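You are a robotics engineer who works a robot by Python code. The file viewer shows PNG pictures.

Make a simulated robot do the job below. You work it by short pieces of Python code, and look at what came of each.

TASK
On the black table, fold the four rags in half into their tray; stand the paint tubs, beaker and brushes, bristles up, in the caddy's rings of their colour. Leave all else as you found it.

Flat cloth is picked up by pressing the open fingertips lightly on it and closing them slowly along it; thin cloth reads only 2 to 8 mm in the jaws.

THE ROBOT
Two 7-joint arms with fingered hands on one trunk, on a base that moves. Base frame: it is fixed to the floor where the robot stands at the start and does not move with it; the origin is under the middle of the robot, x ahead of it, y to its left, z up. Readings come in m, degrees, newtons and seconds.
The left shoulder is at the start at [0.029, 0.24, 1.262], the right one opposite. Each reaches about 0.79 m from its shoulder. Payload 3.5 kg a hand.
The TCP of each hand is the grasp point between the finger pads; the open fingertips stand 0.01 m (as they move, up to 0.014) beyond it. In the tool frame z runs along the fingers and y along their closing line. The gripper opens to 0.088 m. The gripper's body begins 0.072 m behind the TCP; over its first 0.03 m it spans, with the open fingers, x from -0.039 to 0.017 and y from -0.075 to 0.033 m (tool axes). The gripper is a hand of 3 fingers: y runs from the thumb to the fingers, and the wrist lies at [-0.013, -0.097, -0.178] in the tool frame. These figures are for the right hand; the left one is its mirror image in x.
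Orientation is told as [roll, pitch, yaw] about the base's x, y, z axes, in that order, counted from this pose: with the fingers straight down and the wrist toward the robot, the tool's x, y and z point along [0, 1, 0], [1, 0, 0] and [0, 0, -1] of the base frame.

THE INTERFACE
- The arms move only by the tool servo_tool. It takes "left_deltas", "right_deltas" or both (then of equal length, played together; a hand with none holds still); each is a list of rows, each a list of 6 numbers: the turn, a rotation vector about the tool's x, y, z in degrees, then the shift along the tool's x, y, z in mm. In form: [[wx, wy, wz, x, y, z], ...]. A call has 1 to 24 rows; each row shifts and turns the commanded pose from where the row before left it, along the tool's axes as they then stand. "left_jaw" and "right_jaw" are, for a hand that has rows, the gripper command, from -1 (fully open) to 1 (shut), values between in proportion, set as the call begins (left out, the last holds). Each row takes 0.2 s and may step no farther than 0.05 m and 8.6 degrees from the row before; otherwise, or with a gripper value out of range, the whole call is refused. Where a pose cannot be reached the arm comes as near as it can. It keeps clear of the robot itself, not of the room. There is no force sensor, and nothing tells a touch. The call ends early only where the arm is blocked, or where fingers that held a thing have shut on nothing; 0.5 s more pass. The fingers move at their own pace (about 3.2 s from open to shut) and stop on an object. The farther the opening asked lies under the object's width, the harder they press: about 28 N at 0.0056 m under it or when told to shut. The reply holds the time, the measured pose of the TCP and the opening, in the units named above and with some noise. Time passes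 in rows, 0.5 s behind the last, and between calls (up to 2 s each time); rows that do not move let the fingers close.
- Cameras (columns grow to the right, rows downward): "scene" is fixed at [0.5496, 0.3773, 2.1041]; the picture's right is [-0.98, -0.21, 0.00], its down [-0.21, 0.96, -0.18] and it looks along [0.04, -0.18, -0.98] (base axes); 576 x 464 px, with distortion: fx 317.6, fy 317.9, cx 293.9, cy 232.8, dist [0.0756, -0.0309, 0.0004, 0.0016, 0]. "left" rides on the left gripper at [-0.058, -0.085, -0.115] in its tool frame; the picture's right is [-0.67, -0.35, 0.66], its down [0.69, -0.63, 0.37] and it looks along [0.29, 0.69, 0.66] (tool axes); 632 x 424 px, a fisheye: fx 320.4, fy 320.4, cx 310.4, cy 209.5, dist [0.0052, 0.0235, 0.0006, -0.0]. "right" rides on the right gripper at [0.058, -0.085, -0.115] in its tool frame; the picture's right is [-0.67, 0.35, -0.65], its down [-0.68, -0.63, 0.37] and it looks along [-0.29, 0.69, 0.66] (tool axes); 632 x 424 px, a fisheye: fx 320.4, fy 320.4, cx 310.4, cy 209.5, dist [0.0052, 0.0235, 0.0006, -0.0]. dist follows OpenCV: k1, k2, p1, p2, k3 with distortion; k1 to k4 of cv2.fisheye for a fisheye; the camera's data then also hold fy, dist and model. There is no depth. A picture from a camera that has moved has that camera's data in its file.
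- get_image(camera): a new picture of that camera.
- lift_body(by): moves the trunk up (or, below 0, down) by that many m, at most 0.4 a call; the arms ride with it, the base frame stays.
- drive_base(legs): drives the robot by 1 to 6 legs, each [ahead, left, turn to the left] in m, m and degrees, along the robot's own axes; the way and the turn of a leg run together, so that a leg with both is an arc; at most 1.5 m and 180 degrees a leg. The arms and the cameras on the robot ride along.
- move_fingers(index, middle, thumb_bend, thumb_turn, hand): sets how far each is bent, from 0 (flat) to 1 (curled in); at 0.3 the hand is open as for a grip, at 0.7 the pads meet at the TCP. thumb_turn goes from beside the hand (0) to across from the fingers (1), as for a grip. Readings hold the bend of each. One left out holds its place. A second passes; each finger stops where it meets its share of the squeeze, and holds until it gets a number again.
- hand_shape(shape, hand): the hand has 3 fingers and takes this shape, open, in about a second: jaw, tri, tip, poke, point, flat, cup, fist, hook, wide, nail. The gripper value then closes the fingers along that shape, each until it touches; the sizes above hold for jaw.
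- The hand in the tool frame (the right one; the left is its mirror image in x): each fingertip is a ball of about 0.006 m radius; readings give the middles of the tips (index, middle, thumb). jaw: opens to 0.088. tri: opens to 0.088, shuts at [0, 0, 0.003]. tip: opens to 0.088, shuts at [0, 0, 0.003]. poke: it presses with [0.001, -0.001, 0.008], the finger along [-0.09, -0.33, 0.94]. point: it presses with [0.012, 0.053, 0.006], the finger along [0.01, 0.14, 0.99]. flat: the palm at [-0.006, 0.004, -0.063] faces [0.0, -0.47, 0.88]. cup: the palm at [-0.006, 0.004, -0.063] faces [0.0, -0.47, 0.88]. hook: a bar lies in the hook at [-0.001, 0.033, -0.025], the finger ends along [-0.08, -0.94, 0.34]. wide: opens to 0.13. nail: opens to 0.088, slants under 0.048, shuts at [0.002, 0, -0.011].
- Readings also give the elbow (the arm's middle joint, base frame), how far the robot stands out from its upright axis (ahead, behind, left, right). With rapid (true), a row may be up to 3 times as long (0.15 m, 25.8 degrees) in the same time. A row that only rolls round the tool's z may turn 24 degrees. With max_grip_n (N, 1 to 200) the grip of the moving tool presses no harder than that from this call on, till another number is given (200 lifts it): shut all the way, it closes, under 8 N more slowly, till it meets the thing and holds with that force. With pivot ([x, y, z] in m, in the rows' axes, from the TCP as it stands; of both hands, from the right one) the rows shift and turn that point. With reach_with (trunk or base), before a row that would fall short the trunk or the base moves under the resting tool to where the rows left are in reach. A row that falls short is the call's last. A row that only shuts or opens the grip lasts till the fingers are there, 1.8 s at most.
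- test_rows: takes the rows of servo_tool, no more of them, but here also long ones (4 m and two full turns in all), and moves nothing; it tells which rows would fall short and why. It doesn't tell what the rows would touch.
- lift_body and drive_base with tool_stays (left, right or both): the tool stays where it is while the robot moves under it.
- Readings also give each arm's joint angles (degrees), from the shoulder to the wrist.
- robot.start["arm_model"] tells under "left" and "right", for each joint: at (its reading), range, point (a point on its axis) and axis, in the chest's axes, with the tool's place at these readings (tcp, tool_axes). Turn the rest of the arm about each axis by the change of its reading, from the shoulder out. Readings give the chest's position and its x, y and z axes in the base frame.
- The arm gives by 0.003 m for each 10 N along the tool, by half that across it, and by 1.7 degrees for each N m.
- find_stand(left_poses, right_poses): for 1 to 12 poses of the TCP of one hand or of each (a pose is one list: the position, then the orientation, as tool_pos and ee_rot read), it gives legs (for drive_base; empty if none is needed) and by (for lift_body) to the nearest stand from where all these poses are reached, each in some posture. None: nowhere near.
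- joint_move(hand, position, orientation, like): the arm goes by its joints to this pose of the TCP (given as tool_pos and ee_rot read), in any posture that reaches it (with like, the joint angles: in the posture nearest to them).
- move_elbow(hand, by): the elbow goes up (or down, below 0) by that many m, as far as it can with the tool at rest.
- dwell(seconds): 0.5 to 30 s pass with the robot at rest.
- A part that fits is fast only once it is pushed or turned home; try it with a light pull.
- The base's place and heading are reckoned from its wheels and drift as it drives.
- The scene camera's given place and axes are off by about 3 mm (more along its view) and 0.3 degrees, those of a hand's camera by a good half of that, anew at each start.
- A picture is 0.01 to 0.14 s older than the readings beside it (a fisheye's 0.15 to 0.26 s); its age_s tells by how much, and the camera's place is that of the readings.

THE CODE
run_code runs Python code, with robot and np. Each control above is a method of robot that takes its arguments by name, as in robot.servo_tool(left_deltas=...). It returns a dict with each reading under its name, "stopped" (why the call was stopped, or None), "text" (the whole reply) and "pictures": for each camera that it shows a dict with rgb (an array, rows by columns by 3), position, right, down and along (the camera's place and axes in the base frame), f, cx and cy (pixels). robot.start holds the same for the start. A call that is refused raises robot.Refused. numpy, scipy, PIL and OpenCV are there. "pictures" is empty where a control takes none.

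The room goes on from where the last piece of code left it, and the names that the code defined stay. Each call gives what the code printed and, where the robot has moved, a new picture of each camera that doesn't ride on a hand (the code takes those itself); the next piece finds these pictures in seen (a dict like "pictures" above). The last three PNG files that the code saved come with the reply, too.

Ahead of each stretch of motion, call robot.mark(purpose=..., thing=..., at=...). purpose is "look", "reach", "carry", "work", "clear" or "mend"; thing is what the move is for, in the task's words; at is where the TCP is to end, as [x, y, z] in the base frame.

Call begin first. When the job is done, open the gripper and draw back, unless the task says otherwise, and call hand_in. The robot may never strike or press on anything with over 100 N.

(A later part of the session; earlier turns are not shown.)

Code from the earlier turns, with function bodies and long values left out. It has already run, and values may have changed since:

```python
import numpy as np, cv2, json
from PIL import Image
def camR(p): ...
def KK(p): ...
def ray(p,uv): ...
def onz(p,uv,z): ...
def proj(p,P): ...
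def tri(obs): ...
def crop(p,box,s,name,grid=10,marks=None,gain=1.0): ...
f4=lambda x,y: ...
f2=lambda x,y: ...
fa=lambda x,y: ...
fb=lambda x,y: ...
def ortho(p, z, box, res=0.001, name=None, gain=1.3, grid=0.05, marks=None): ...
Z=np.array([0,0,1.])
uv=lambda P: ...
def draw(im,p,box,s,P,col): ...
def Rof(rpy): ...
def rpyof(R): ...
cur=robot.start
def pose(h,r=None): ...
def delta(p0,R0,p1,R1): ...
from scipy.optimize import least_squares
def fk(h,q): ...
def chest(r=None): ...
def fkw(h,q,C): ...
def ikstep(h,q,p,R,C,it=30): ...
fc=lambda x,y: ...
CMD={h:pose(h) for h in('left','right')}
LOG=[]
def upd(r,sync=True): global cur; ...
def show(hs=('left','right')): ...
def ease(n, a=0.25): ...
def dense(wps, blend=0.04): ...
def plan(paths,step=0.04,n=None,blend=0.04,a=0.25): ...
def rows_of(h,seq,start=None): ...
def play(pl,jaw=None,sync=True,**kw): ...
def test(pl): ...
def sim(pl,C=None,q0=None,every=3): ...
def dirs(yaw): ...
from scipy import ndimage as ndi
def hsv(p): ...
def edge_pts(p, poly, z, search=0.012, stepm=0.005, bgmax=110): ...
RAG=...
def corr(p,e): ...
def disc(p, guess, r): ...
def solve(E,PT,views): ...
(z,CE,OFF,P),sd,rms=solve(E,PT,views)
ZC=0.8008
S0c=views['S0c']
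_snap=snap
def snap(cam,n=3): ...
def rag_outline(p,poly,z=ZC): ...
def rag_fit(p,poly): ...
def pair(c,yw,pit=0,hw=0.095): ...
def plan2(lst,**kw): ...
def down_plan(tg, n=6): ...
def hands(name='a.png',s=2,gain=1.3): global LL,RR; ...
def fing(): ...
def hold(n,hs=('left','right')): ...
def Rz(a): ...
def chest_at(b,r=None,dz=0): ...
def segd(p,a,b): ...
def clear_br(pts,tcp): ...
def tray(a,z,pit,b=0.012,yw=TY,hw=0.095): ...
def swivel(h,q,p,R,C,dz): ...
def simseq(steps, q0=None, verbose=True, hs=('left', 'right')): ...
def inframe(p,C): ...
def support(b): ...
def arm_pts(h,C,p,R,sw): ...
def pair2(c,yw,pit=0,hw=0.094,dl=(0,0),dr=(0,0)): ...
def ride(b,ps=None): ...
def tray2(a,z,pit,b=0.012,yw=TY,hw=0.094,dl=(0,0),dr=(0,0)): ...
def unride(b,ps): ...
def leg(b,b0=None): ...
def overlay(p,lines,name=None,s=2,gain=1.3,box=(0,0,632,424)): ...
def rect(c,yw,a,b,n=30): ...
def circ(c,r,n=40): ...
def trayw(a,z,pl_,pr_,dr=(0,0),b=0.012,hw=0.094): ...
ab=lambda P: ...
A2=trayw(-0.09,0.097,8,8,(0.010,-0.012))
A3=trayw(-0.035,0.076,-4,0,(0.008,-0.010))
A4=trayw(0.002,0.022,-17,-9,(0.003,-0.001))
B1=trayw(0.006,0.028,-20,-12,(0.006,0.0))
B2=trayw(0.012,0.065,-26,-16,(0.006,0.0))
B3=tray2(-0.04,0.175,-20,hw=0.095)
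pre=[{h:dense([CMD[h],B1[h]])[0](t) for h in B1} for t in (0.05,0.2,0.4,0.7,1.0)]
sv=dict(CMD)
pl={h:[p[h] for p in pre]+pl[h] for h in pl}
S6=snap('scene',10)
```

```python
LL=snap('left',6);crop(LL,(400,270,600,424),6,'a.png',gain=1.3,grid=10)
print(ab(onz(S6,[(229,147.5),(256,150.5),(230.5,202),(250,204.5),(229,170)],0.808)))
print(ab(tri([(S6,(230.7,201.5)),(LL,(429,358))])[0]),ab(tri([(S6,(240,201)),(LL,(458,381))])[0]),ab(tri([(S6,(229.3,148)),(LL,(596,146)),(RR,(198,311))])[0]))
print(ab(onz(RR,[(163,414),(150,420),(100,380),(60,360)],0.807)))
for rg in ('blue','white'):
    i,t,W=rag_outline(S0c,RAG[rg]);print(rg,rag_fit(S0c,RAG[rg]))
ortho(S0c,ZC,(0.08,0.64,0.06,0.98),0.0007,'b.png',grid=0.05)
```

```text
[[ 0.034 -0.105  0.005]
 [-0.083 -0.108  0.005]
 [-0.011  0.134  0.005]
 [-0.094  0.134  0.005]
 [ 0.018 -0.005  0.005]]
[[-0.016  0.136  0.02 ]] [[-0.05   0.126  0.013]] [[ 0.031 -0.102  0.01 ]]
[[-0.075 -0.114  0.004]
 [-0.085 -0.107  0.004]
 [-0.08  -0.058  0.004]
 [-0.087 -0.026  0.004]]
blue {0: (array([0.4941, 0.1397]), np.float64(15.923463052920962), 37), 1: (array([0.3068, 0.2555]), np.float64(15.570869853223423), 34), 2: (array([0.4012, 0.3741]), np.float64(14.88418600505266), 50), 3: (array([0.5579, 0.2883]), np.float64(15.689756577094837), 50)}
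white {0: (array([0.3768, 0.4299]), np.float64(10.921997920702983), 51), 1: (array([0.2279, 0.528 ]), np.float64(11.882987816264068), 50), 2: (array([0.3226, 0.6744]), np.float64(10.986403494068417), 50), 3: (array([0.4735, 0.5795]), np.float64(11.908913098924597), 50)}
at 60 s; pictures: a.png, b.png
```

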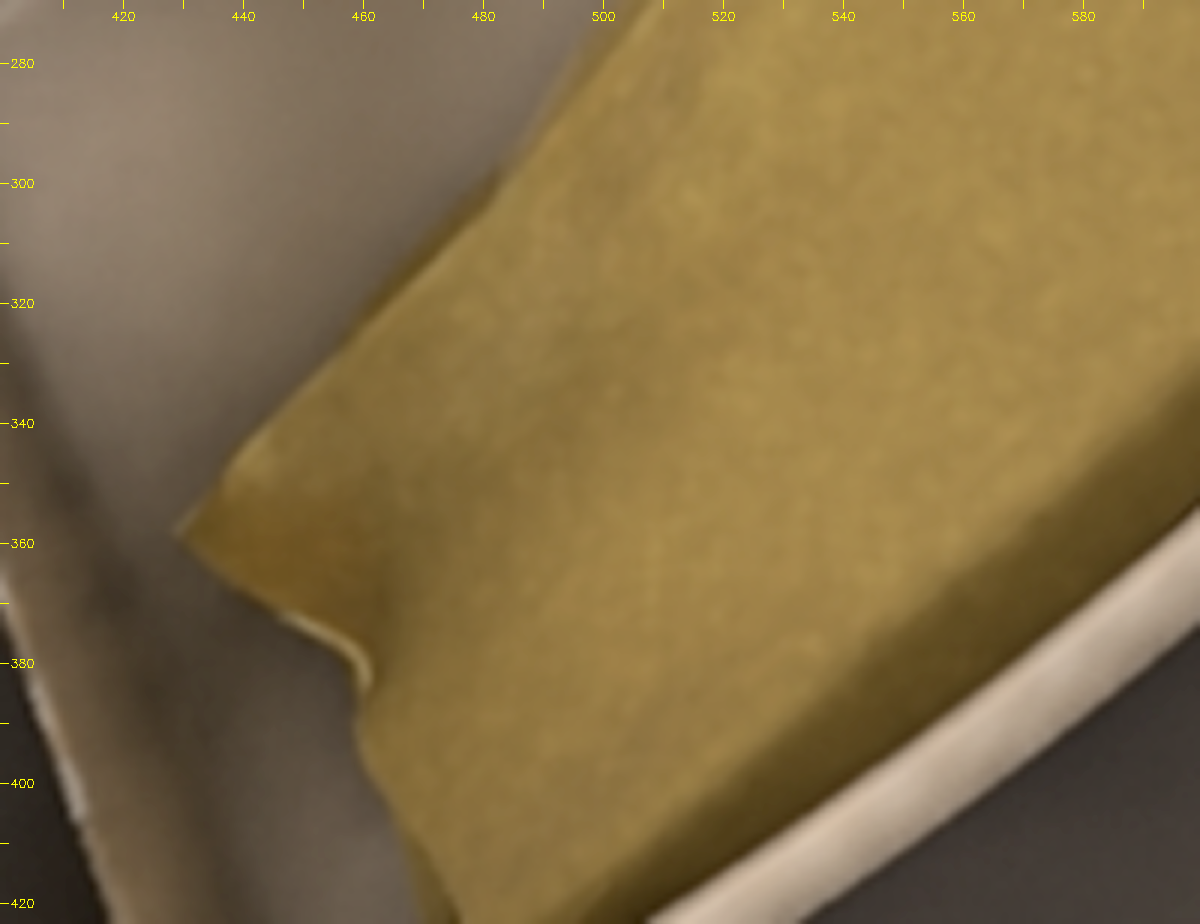

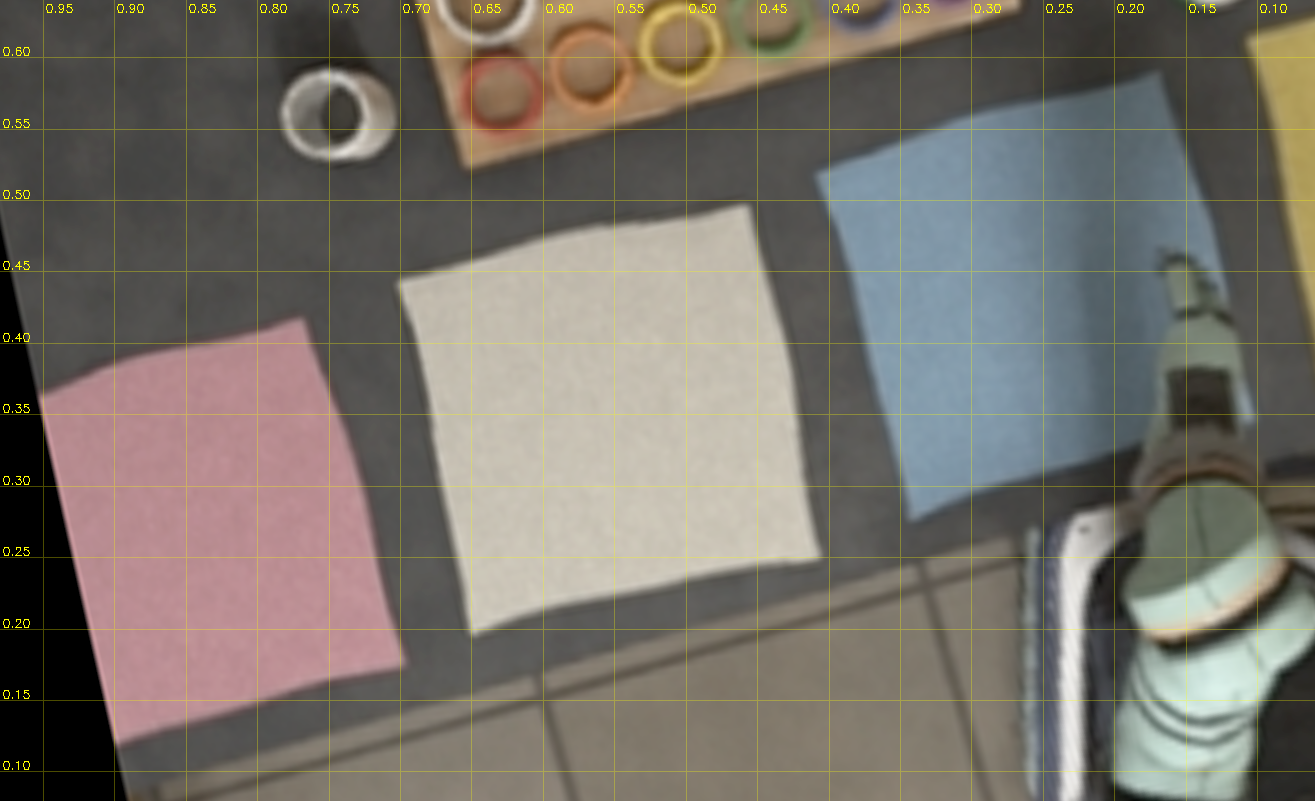

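```python
S6=snap('scene',24);im=crop(S6,(220,175,262,212),26,None,gain=1.0,grid=5)
Image.fromarray(np.clip((im.astype(float)-40)*1.7,0,255).astype(np.uint8)).save('a.png')
LL=snap('left',16);im=crop(LL,(410,200,632,424),5,None,gain=1.0,grid=10).astype(float)
g=im[...,:2].mean(2);g=np.clip((g-70)*3.0,0,255).astype(np.uint8);Image.fromarray(g).save('b.png')
```

```text
at 60 s; pictures: a.png, b.png
```

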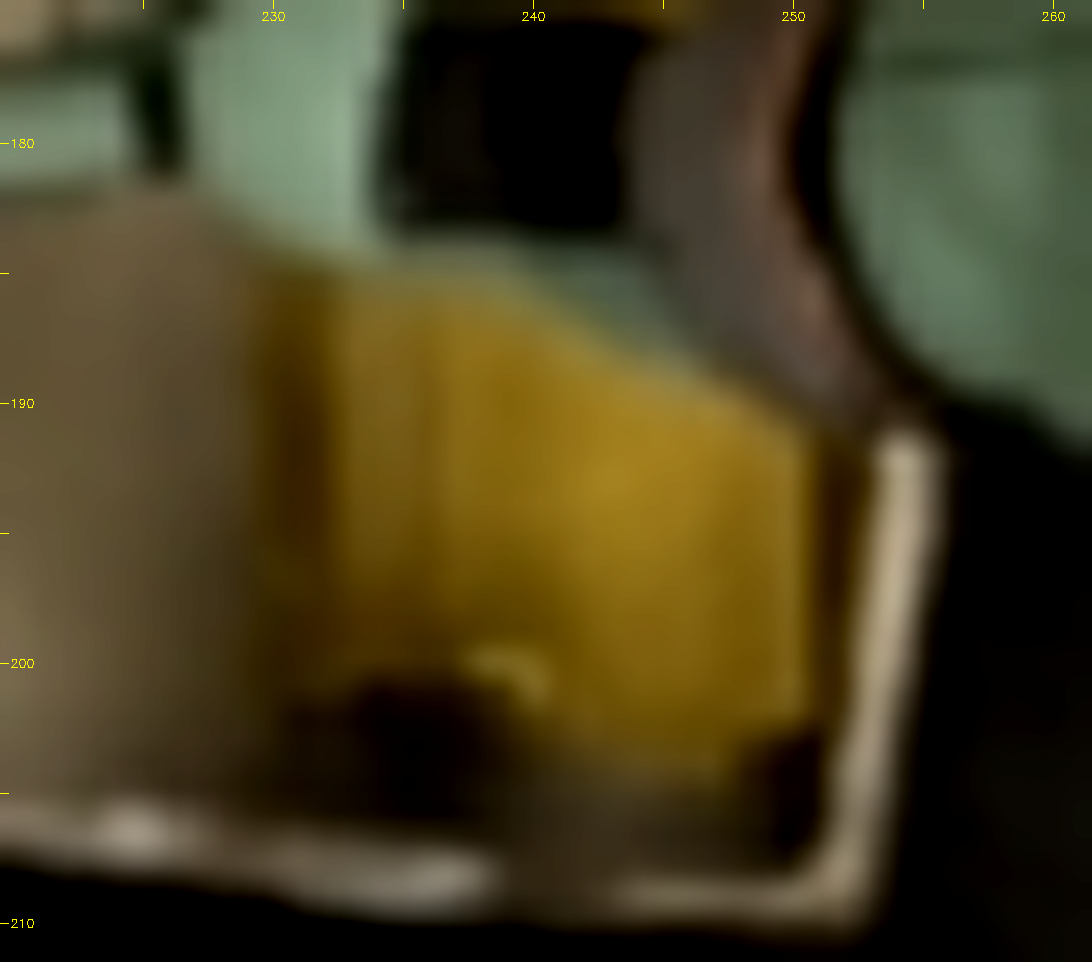

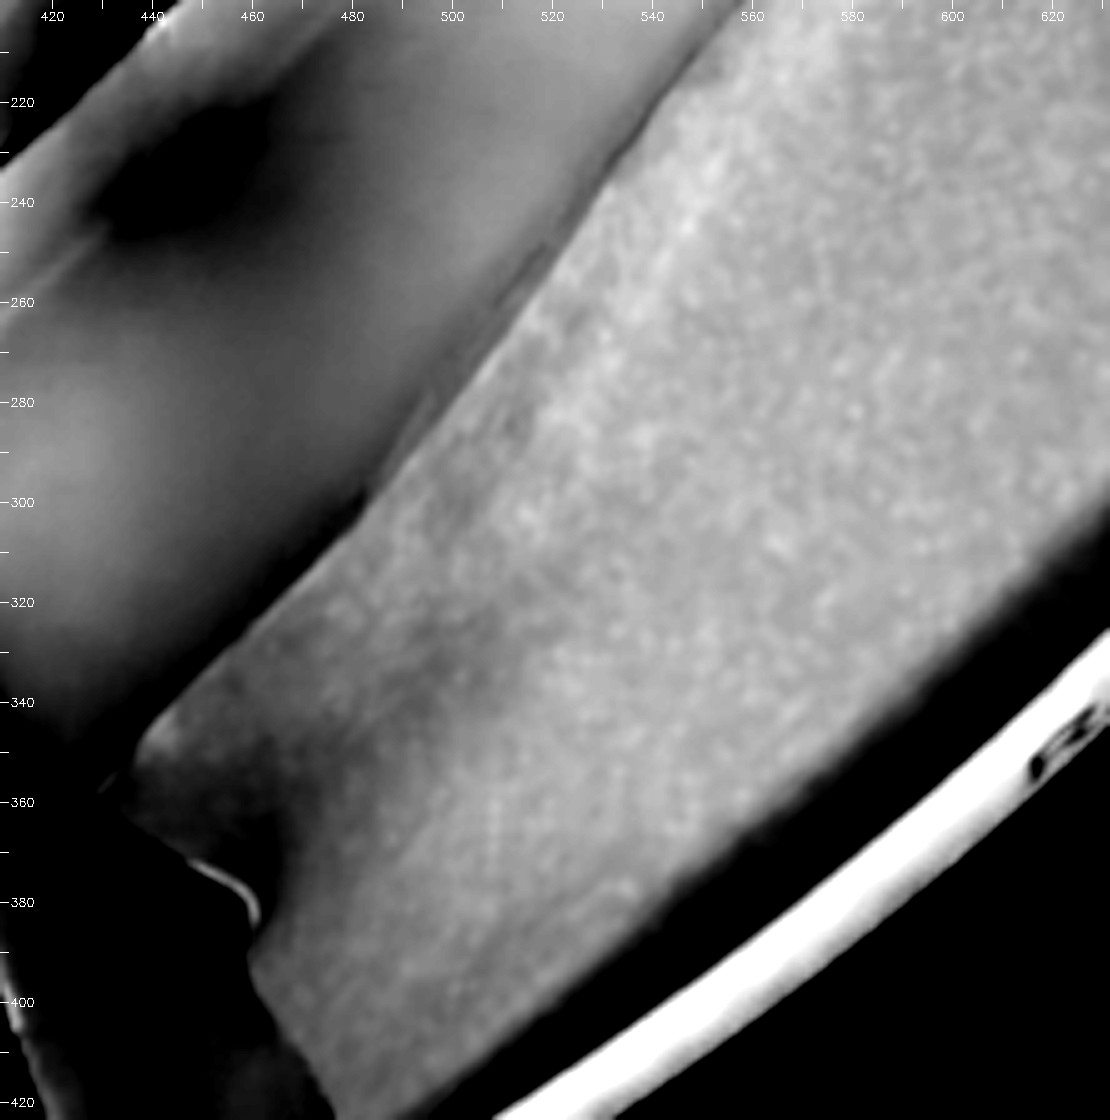

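```python
for px in ((437,350),(429,358),(460,325),(484,302),(520,255),(461,382)):
    for z in (0.815,0.825,0.835,0.845):
        P=onz(LL,px,z);print(px,z,ab(P)[0],proj(S6,P).round(1))
```

```text
(437, 350) 0.815 [-0.011  0.13   0.012] [230.3 200.7]
(437, 350) 0.825 [-0.017  0.127  0.022] [231.4 199.5]
(437, 350) 0.835 [-0.023  0.124  0.032] [232.6 198.2]
(437, 350) 0.845 [-0.029  0.12   0.042] [233.7 196.9]
(429, 358) 0.815 [-0.013  0.14   0.012] [230.4 203. ]
(429, 358) 0.825 [-0.019  0.136  0.022] [231.5 201.7]
(429, 358) 0.835 [-0.025  0.132  0.032] [232.6 200.3]
(429, 358) 0.845 [-0.031  0.129  0.042] [233.8 199. ]
(460, 325) 0.815 [-0.005  0.102  0.012] [229.9 194.1]
(460, 325) 0.825 [-0.011  0.1    0.022] [231.1 193.1]
(460, 325) 0.835 [-0.017  0.098  0.032] [232.2 192. ]
(460, 325) 0.845 [-0.024  0.096  0.042] [233.3 191. ]
(484, 302) 0.815 [-0.002  0.074  0.012] [230.4 187.6]
(484, 302) 0.825 [-0.009  0.073  0.022] [231.5 186.9]
(484, 302) 0.835 [-0.015  0.072  0.032] [232.6 186.1]
(484, 302) 0.845 [-0.021  0.071  0.042] [233.7 185.3]
(520, 255) 0.815 [0.009 0.025 0.012] [229.6 176.3]
(520, 255) 0.825 [0.002 0.026 0.022] [230.7 175.9]
(520, 255) 0.835 [-0.005  0.027  0.032] [231.9 175.5]
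(520, 255) 0.845 [-0.012  0.028  0.042] [233.  175.1]
(461, 382) 0.815 [-0.05   0.124  0.012] [239.7 200.4]
(461, 382) 0.825 [-0.054  0.121  0.022] [240.5 199.2]
(461, 382) 0.835 [-0.059  0.118  0.032] [241.3 197.9]
(461, 382) 0.845 [-0.063  0.115  0.042] [242.1 196.7]
at 60 s; pictures: none, as the robot has not moved
```

```python
DRIFT=[0.0,np.zeros(3)]   # world = Rz(a) @ odom + t
def toworld(r):
    r=dict(r);R=Rz(DRIFT[0]);t=DRIFT[1]
    if 'chest position' not in r: return r
    for h in('left','right'):
        r[h+'_tool_pos']=(R@np.array(r[h+'_tool_pos'])+t).round(4).tolist();r[h+'_elbow']=(R@np.array(r[h+'_elbow'])+t).round(3).tolist()
        r[h+'_ee_rot']=rpyof(R@Rof(r[h+'_ee_rot'])).round(2).tolist()
    r['chest position']=(R@np.array(r['chest position'])+t).round(4).tolist();r['chest axes']=(np.array(r['chest axes'])@R.T).tolist()
    b=r['robot x, y, heading'];p=R@np.array([b[0],b[1],0])+t;r['robot x, y, heading']=[round(float(p[0]),4),round(float(p[1]),4),round(b[2]+DRIFT[0],2)]
    return r
RAW=cur
def upd(r,sync=True):
    global cur,RAW
    RAW=r;cur=toworld(r);LOG.append({k:v for k,v in r.items() if k!='pictures'})
    if sync:
        for h in('left','right'): CMD[h]=pose(h)
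    if r.get('stopped'): print('STOPPED',r['stopped'])
    return r
def movecam(p,a,t):
    q=dict(p);R=Rz(a);q['position']=R@p['position']+t
    for k in('right','down','along'):q[k]=R@p[k]
    return q
def snap(cam,n=3):
    q=_snap(cam,n);q['cam']=cam;q=corr(q,CE[cam])
    return q if cam=='scene' else movecam(q,*DRIFT)
def add_drift(a,t):
    global cur
    R=Rz(a);DRIFT[0]+=a;DRIFT[1]=R@DRIFT[1]+t
    for h in CMD: CMD[h]=(R@CMD[h][0]+t,R@CMD[h][1])
    cur=toworld(RAW);print('drift now',round(DRIFT[0],2),DRIFT[1])
robot.mark(purpose='reach',thing='blue rag',at=[0.424,0.251,0.807])
BB=[-0.035,0.11,14.0]
cb=np.array([0.436,0.254,0]);ywb=15.5;eu_,ev_=dirs(ywb)
hov=pair(cb-0.012*eu_+0.89*Z,ywb,-1.4);low=pair(cb-0.012*eu_+0.807*Z,ywb,-1.4)
simseq([('drive',BB,ride(BB)),('hov',BB,hov),('low',BB,low)])
r=upd(robot.drive_base(legs=[leg(BB)]));show()
```

```text
drive l elb [0.284 0.48  1.02 ] wr [0.517 0.339 1.112] q [ 86.  30. -41.  72.  50. -85.  73.] brush 0.269 err 0.000 minz 1.019 minv 0.104
drive r elb [ 0.4   -0.085  1.212] wr [0.565 0.129 1.112] q [ 126.   45. -119.   78.   72.  -46.  101.] brush 0.118 err 0.000 minz 1.212 minv -0.459
hov l elb [0.195 0.568 0.947] wr [0.298 0.327 1.065] q [  63.   45.  -40.  131.   91. -140.  126.] brush 0.516 err 0.000 minz 0.946 minv 0.395
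hov r elb [ 0.379 -0.098  1.252] wr [0.356 0.12  1.065] q [ 135.   48. -120.  127.   76.  -67.  136.] brush 0.293 err 0.000 minz 1.221 minv -0.217
low l elb [0.155 0.558 0.889] wr [0.298 0.327 0.982] q [  50.   41.  -43.  128.   66. -125.  112.] brush 0.555 err 0.000 minz 0.889 minv 0.486
low r elb [ 0.409 -0.072  1.19 ] wr [0.356 0.12  0.982] q [ 123.   42. -123.  124.   63.  -70.  147.] brush 0.285 err 0.000 minz 1.190 minv -0.201
left [0.6673, 0.3626, 0.9776] [0.0, -20.1, 13.1] gap 0.087 elb [0.278, 0.48, 1.022] q [85.9, 29.9, -41.3, 72.5, 49.8, -85.4, 73.3]
right [0.7088, 0.1768, 0.9779] [0.0, -20.0, 13.2] gap 0.0858 elb [0.396, -0.087, 1.215] q [126.7, 44.9, -118.8, 78.9, 72.1, -46.7, 100.9]
t 62.0 base [-0.0362, 0.1084, 14.7] chest [0.0084, 0.1205, 1.073] pitch 13.8 [-0.155, 0.299] [0.8, 0.26, 0.36, 0.37]
at 62 s; pictures: scene
```

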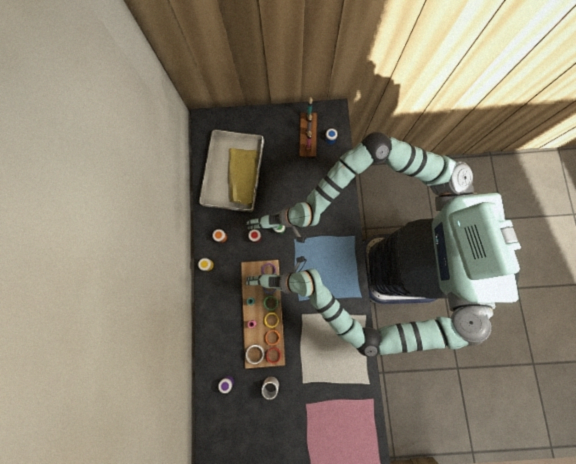

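```python
Lc1=snap('left',5);Rc1=snap('right',5);S7=snap('scene',8)
pl=plan2([hov],step=0.045);test(pl)
r=play(pl);show();hands()
def register(cams,rags,ref):
    # rigid drift that lays the hand cameras' outline points on the scene camera's outline
    data=[]
    for rg in rags:
        i0,t0,W0=rag_outline(ref,RAG[rg])
        for p in cams:
            e=edge_pts(p,RAG[rg],ZC,search=0.02)
            if len(e): data.append((rg,i0,W0,e[:,0].astype(int),onz(p,e[:,2:],ZC)[:,:2]))
    c0=np.mean([RAG[rg].mean(0) for rg in rags],0)
    def res(x):
        R=Rz(x[2])[:2,:2];out=[]
        for rg,i0,W0,i,W in data:
            W=(W-c0)@R.T+c0+x[:2]/1000;poly=RAG[rg]
            for s in range(4):
                if (i==s).sum()==0 or (i0==s).sum()<5: continue
                d=poly[(s+1)%4]-poly[s];d/=np.linalg.norm(d);n=np.array([d[1],-d[0]])
                a0=W0[i0==s]@d;o=np.argsort(a0);w=W[i==s];a=w@d
                out+=list(((w@n-np.interp(a,a0[o],ndi.gaussian_filter1d((W0[i0==s]@n)[o],1)))*1000)*((a>a0.min()-.003)&(a<a0.max()+.003)))
        return np.r_[out,x*[.03,.03,.5]]
    s=least_squares(res,np.zeros(3),loss='soft_l1');x=s.x
    print('n',[(d[0],np.bincount(d[3],minlength=4)) for d in data],'shift mm/deg',x,'rms',np.sqrt(np.mean(s.fun**2)).round(2))
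    c3=np.r_[c0,0];return x[2],c3+np.r_[x[:2]/1000,0]-Rz(x[2])@c3
reg=register([LL,RR],['blue'],S7);register([LL],['blue'],S7);register([RR],['blue'],S7)
print(rag_fit(S7,RAG['blue']))
crop(S7,(185,115,285,225),9,'b.png',gain=1.4,grid=10)
Image.fromarray(np.vstack([crop(Lc1,(0,0,632,424),2,None,gain=1.3,grid=20),crop(Rc1,(0,0,632,424),2,None,gain=1.3,grid=20)])).save('c.png')
```

```text
every row is in reach
left fingertips at the last pose, as now bent (base frame): [[0.446, 0.351, 0.889], [0.445, 0.365, 0.889], [0.35, 0.328, 0.888]]
right fingertips at the last pose, as now bent (base frame): [[0.497, 0.178, 0.889], [0.501, 0.165, 0.888], [0.402, 0.146, 0.888]]
left meas-cmd mm [-0.6488  0.562  -0.4   ] deg [-0.  -0.2  0.2]
right meas-cmd mm [ 0.1759  0.8518 -0.7   ] deg [ 0.2  0.1 -0.1]
left [0.3984, 0.3429, 0.8896] [-0.1, -1.6, 15.7] gap 0.087 elb [0.189, 0.572, 0.96] q [64.4, 46.9, -42.0, 131.5, 89.6, -136.4, 125.7]
right [0.45, 0.1601, 0.8893] [0.2, -1.4, 15.4] gap 0.0858 elb [0.376, -0.099, 1.253] q [134.7, 48.0, -120.2, 127.0, 76.5, -67.1, 136.7]
t 64.7 base [-0.0362, 0.1083, 14.7] chest [0.0068, 0.1206, 1.0738] pitch 13.7 [-0.155, 0.299] [0.55, 0.26, 0.46, 0.37]
n [('blue', array([26,  0,  4, 47])), ('blue', array([ 6,  0, 25, 48]))] shift mm/deg [-2.7199  2.9891 -0.3787] rms 2.49
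n [('blue', array([26,  0,  4, 47]))] shift mm/deg [-2.159   2.281  -0.3033] rms 1.96
n [('blue', array([ 6,  0, 25, 48]))] shift mm/deg [-3.8306  5.6473 -0.466 ] rms 2.61
{0: (array([0.4578, 0.1304]), np.float64(14.490430906175728), 43), 1: (array([0.317 , 0.2219]), np.float64(16.03312372186869), 50), 2: (array([0.3808, 0.37  ]), np.float64(15.559097676171518), 27), 3: (array([0.5649, 0.2611]), np.float64(15.705974387258523), 28)}
at 65 s; pictures: scene, a.png, b.png, c.png
```

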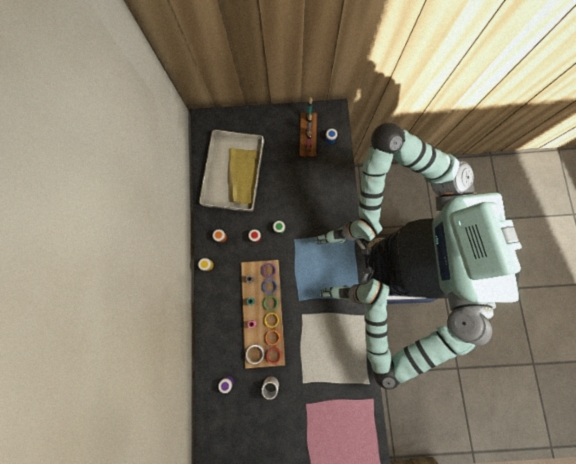

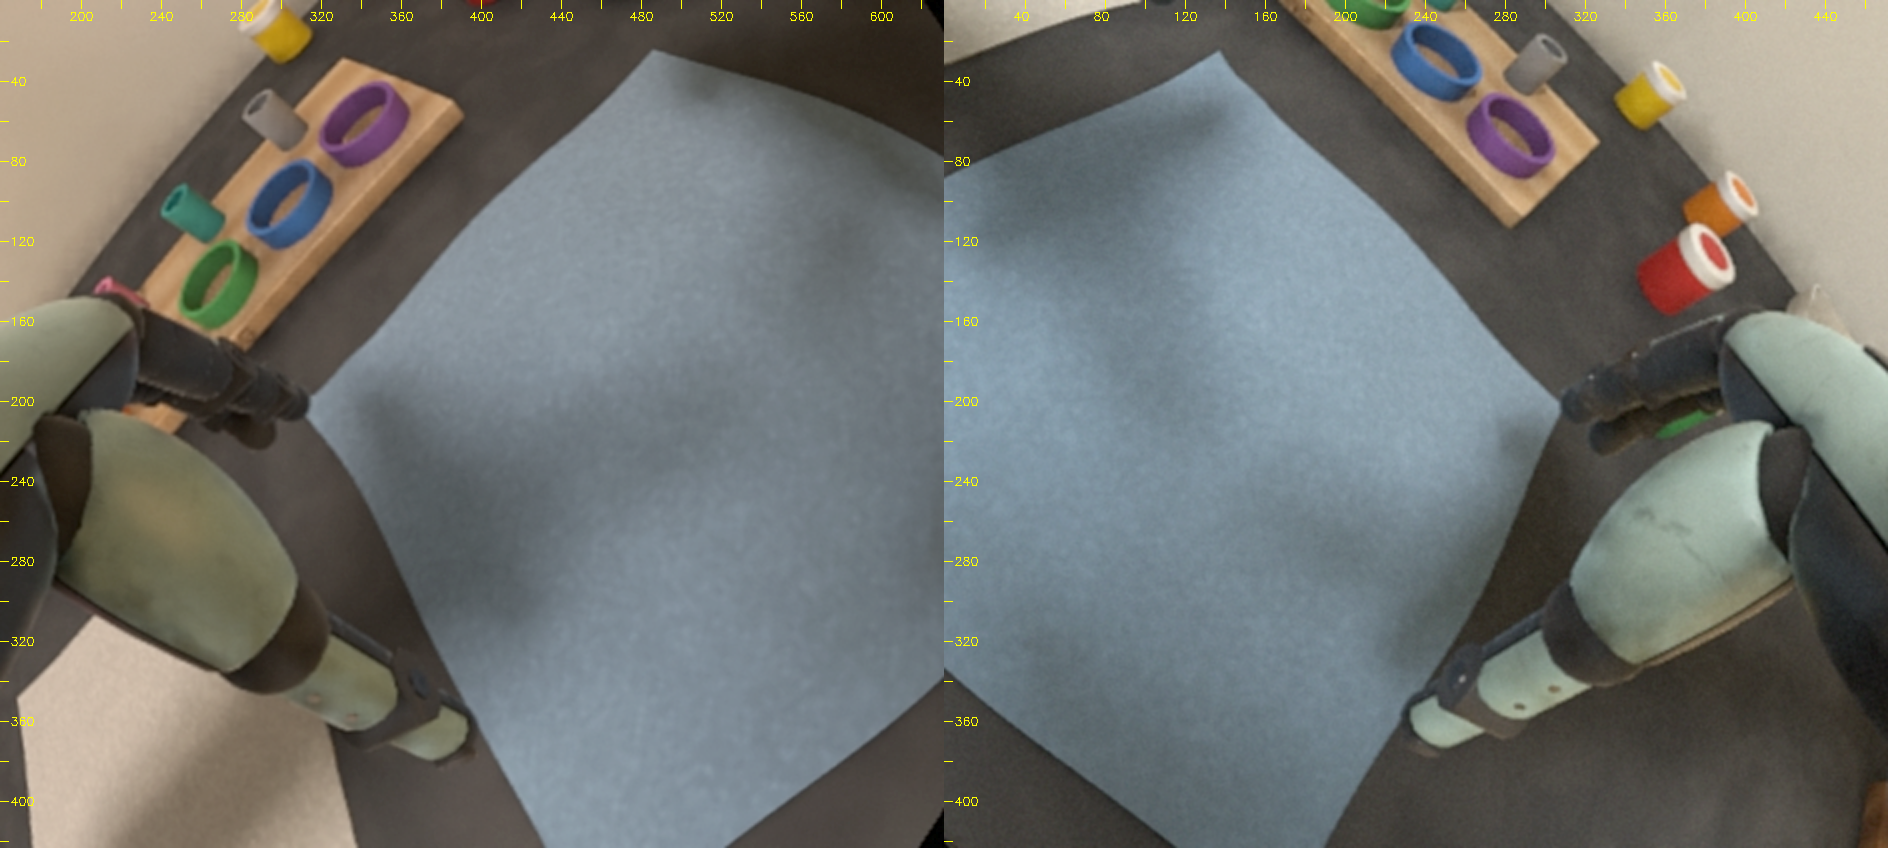

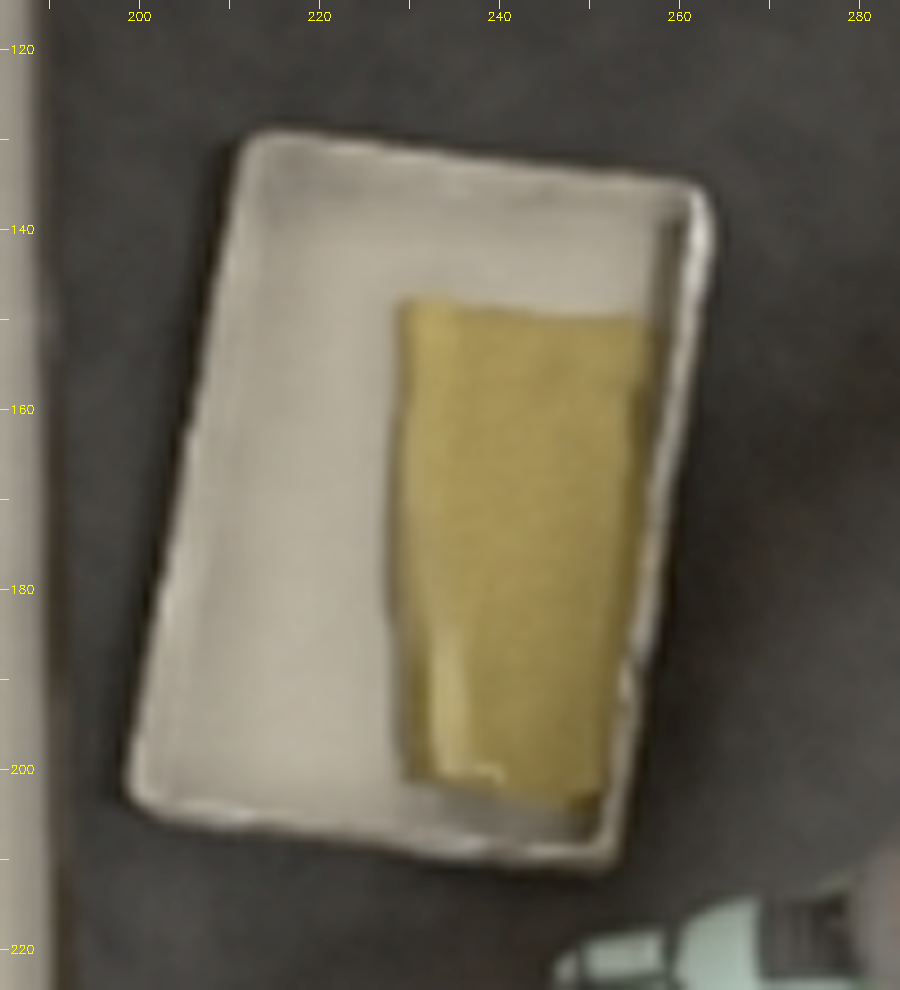

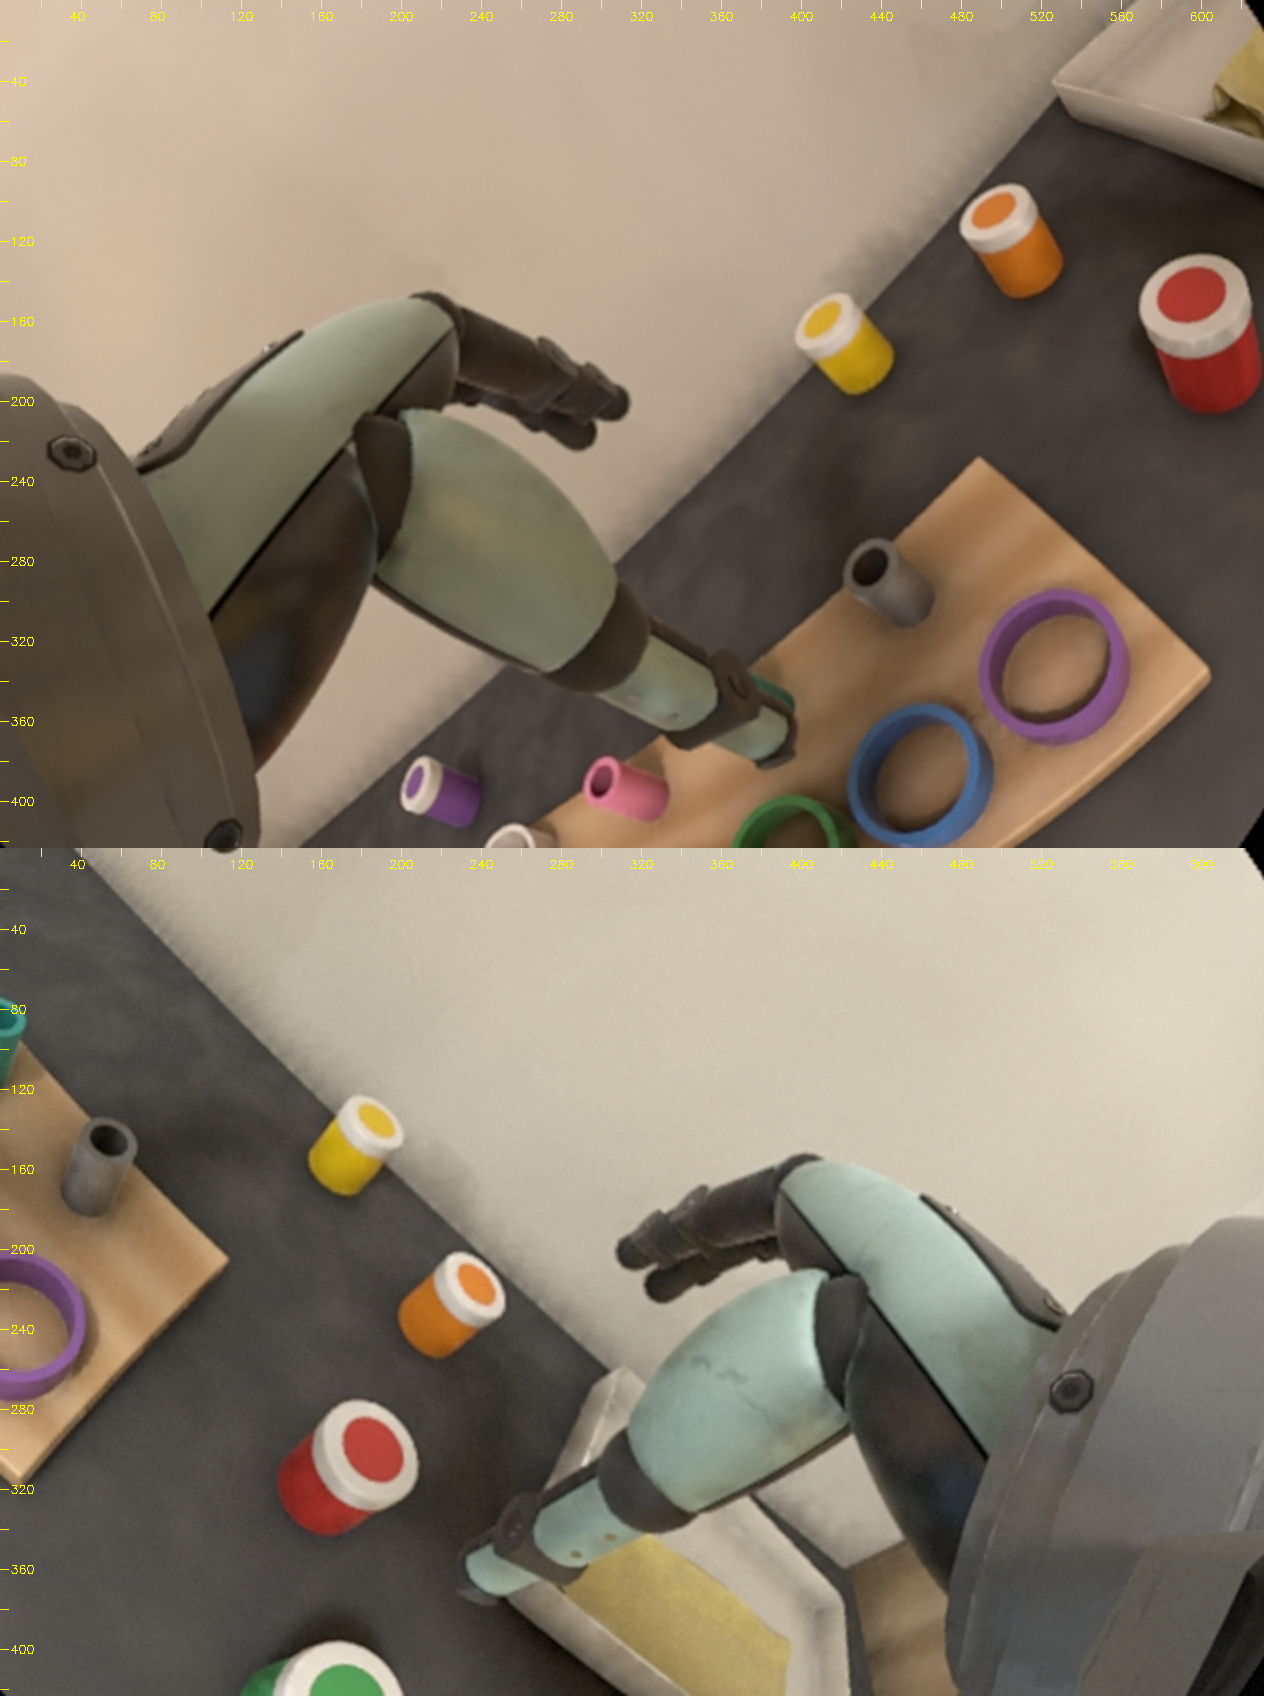

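```python
reg=register([LL,RR],['blue'],S0c);add_drift(*reg)
crop(Lc1,(560,10,632,90),12,'c.png',gain=1.5,grid=10)
low=pair(cb-0.011*eu_+0.807*Z,ywb,-1.4,hw=0.094)
r=play(down_plan(low,6));fing()
r=play(hold(2),jaw=1.0);print(cur['t']);fing()
```

```text
n [('blue', array([26,  0,  4, 47])), ('blue', array([ 6,  0, 25, 48]))] shift mm/deg [-3.4816  0.5732  0.2554] rms 0.83
drift now 0.26 [-0.0023 -0.0014  0.    ]
left meas-cmd mm [-0.3797  0.0584  2.4   ] deg [-0.1  0.2 -0. ]
right meas-cmd mm [0.3795 1.6209 2.4   ] deg [0.1 0.2 0.2]
L [[-0.0052, 0.0478, 0.0035], [0.0096, 0.0501, 0.0033], [0.0002, -0.0506, 0.001]] [0.31, 0.3, 0.29, 0.97] 0.0869 
R [[0.0052, 0.0496, 0.0027], [-0.0099, 0.0499, 0.0033], [0.0004, -0.0502, 0.0014]] [0.31, 0.3, 0.3, 0.97] 0.0858
left meas-cmd mm [-0.1797  0.3584  2.9   ] deg [ 0.  -0.4 -0.1]
right meas-cmd mm [0.4795 1.8209 3.2   ] deg [0.3 0.1 0.2]
70.1
L [[-0.0001, 0.0125, 0.0027], [0.0114, 0.0054, 0.0025], [-0.0043, 0.0048, -0.0037]] [0.64, 0.71, 0.69, 1.0] 0.009 
R [[0.0043, -0.005, -0.001], [-0.0077, 0.0024, -0.0004], [0.0005, -0.0157, 0.0021]] [0.75, 0.73, 0.6, 1.0] 0.0123
at 70 s; pictures: scene, c.png
```

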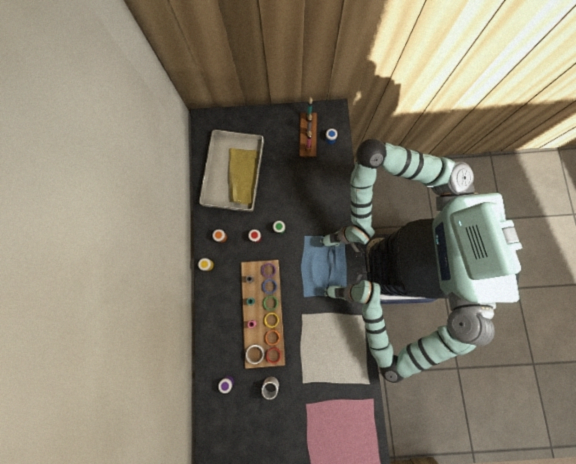

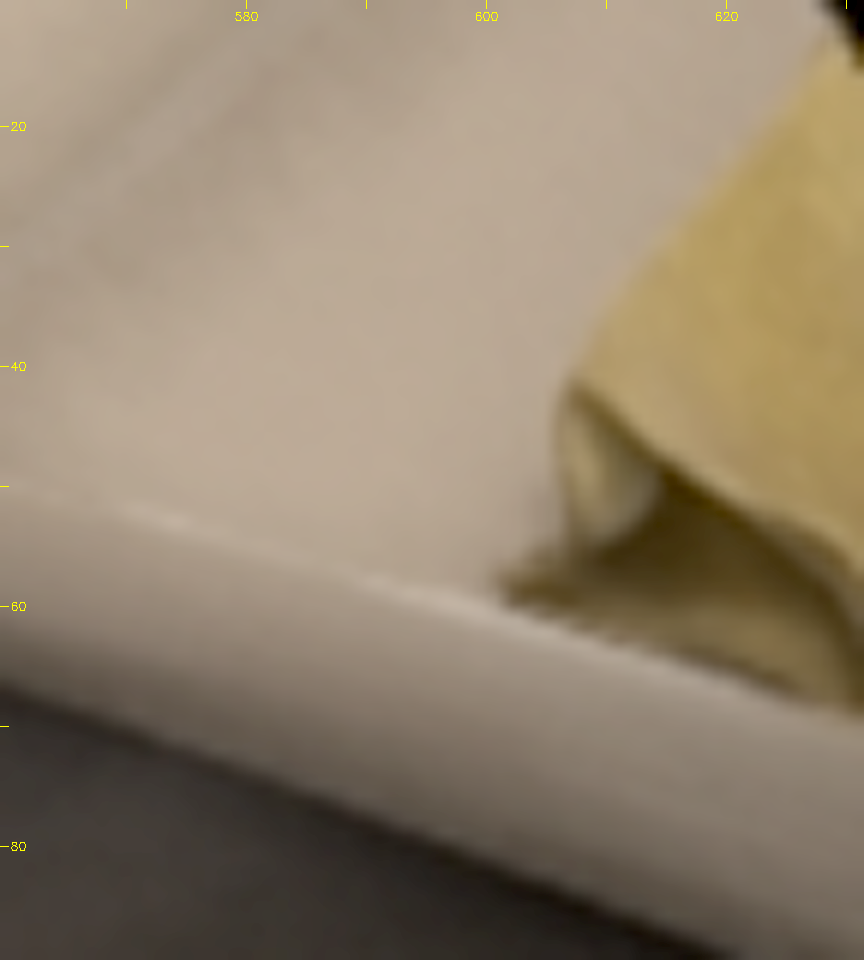

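```python
hands()
def orthos(bx,name='b.png',res=0.0006,z=ZC):
    global SS
    SS=snap('scene',8)
    a=ortho(SS,z,bx,res,name,grid=0.05);b_=ortho(LL,z,bx,res,name,grid=0.05,gain=1.4);d=ortho(RR,z,bx,res,name,grid=0.05)
    Image.fromarray(np.hstack([a,b_,d])).save(name)
orthos((0.26,0.62,0.07,0.44))
for h in('left','right'):
    p,R=pose(h);print(h,np.array(cur[h+'_fingertips'])@R.T+p)
```

```text
left [[0.4123 0.3452 0.8076]
 [0.4024 0.3544 0.8076]
 [0.4058 0.3391 0.8138]]
right [[0.445  0.1651 0.8111]
 [0.4554 0.1555 0.8106]
 [0.4358 0.1586 0.8077]]
at 71 s; pictures: a.png, b.png
```

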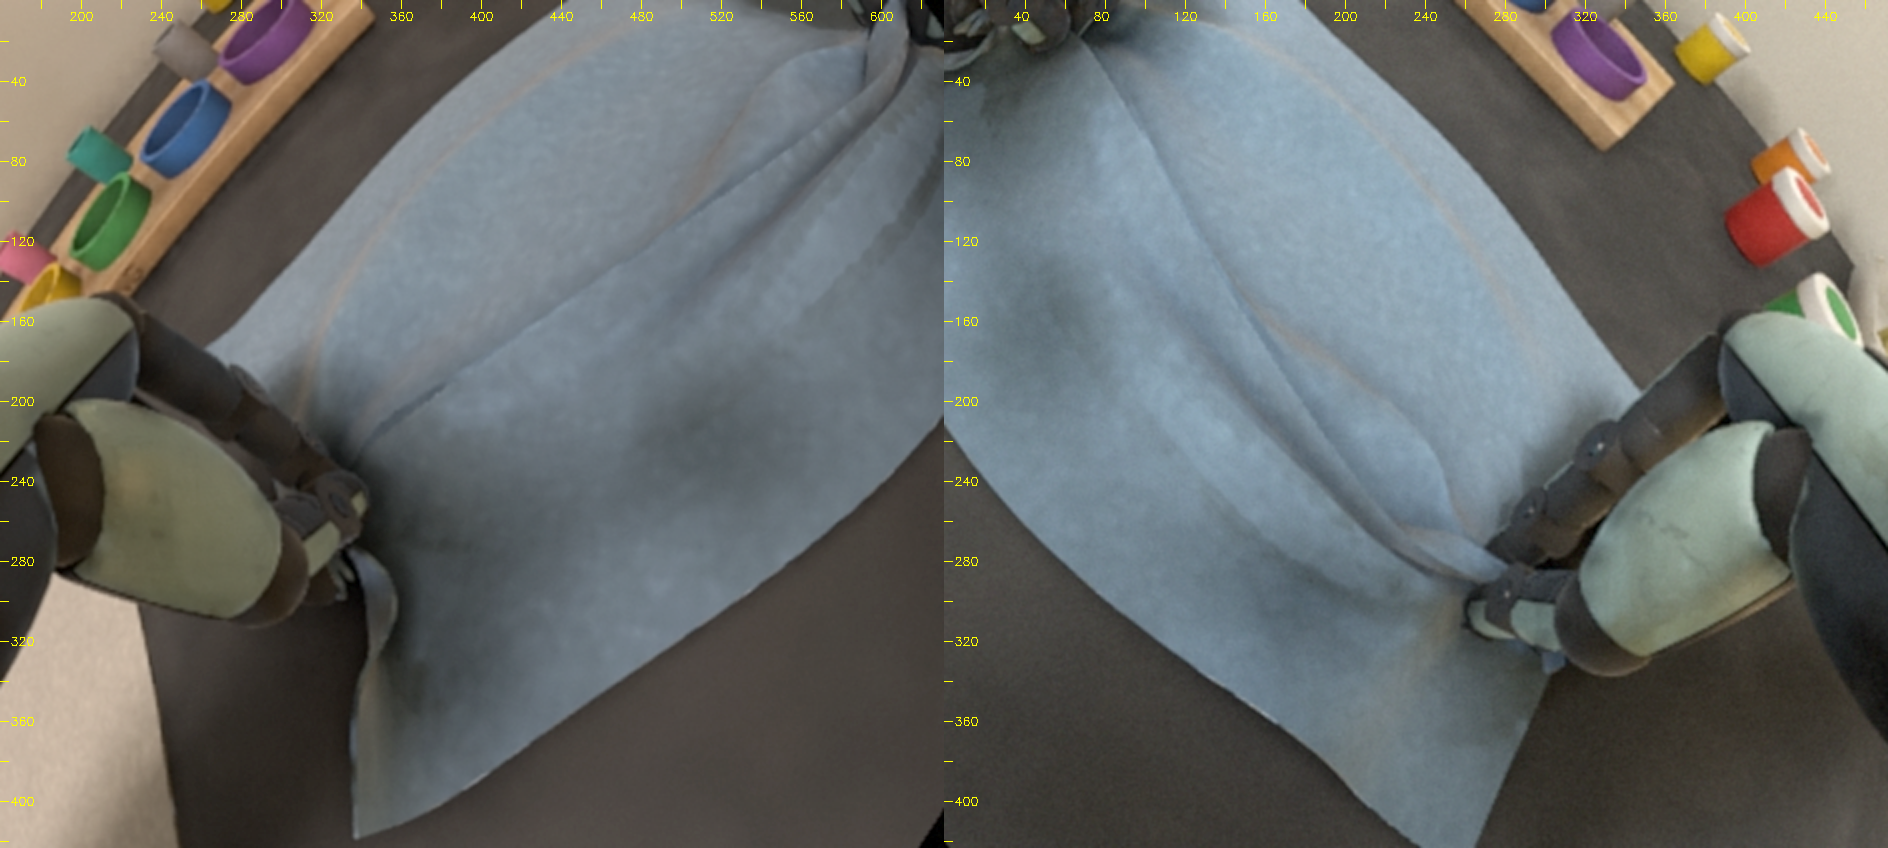

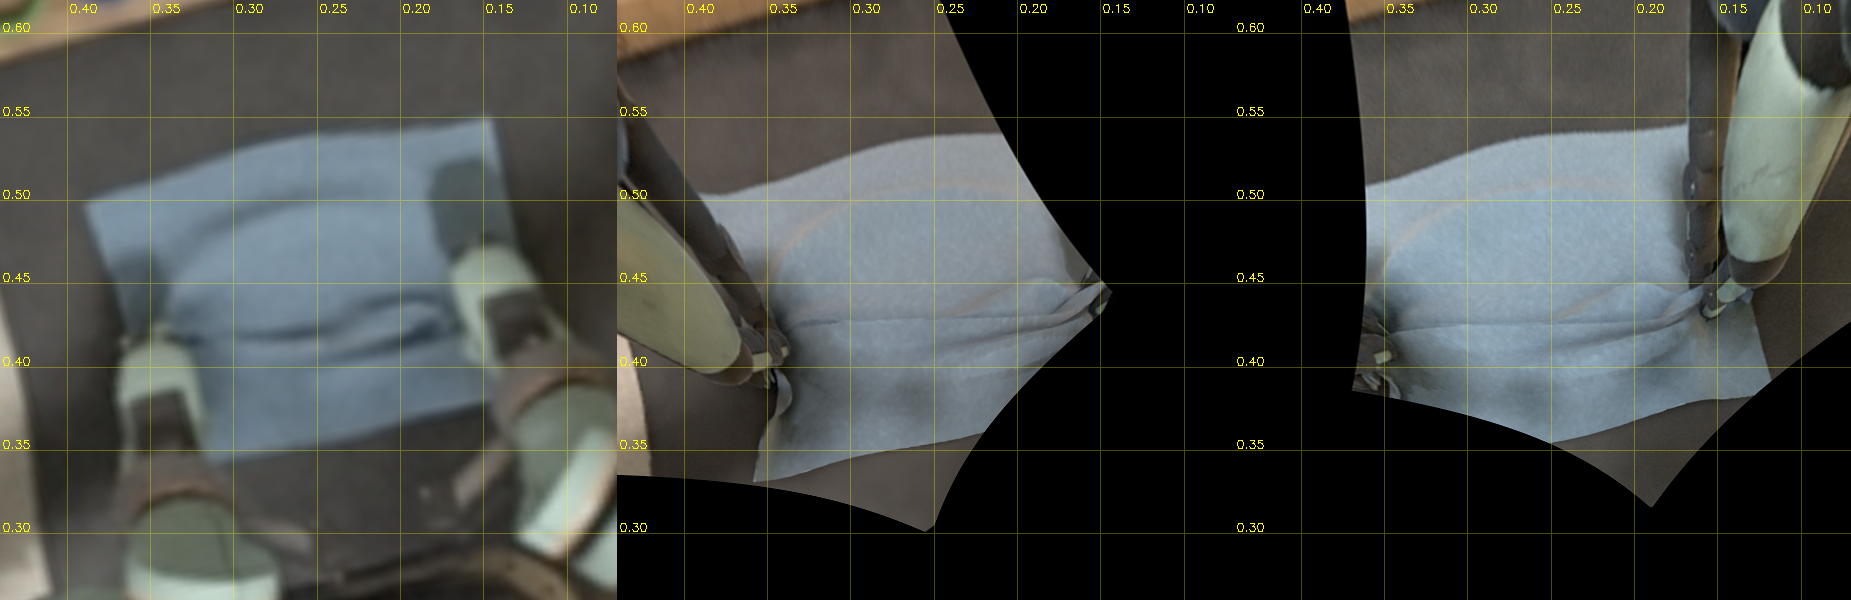

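```python
LL=snap('left',8);RR=snap('right',8)
Image.fromarray(np.hstack([crop(LL,(270,190,400,350),6,None,gain=1.9,grid=20),crop(RR,(0,0,130,160),6,None,gain=1.9,grid=20)])).save('a.png')
```

```text
at 71 s; pictures: a.png
```

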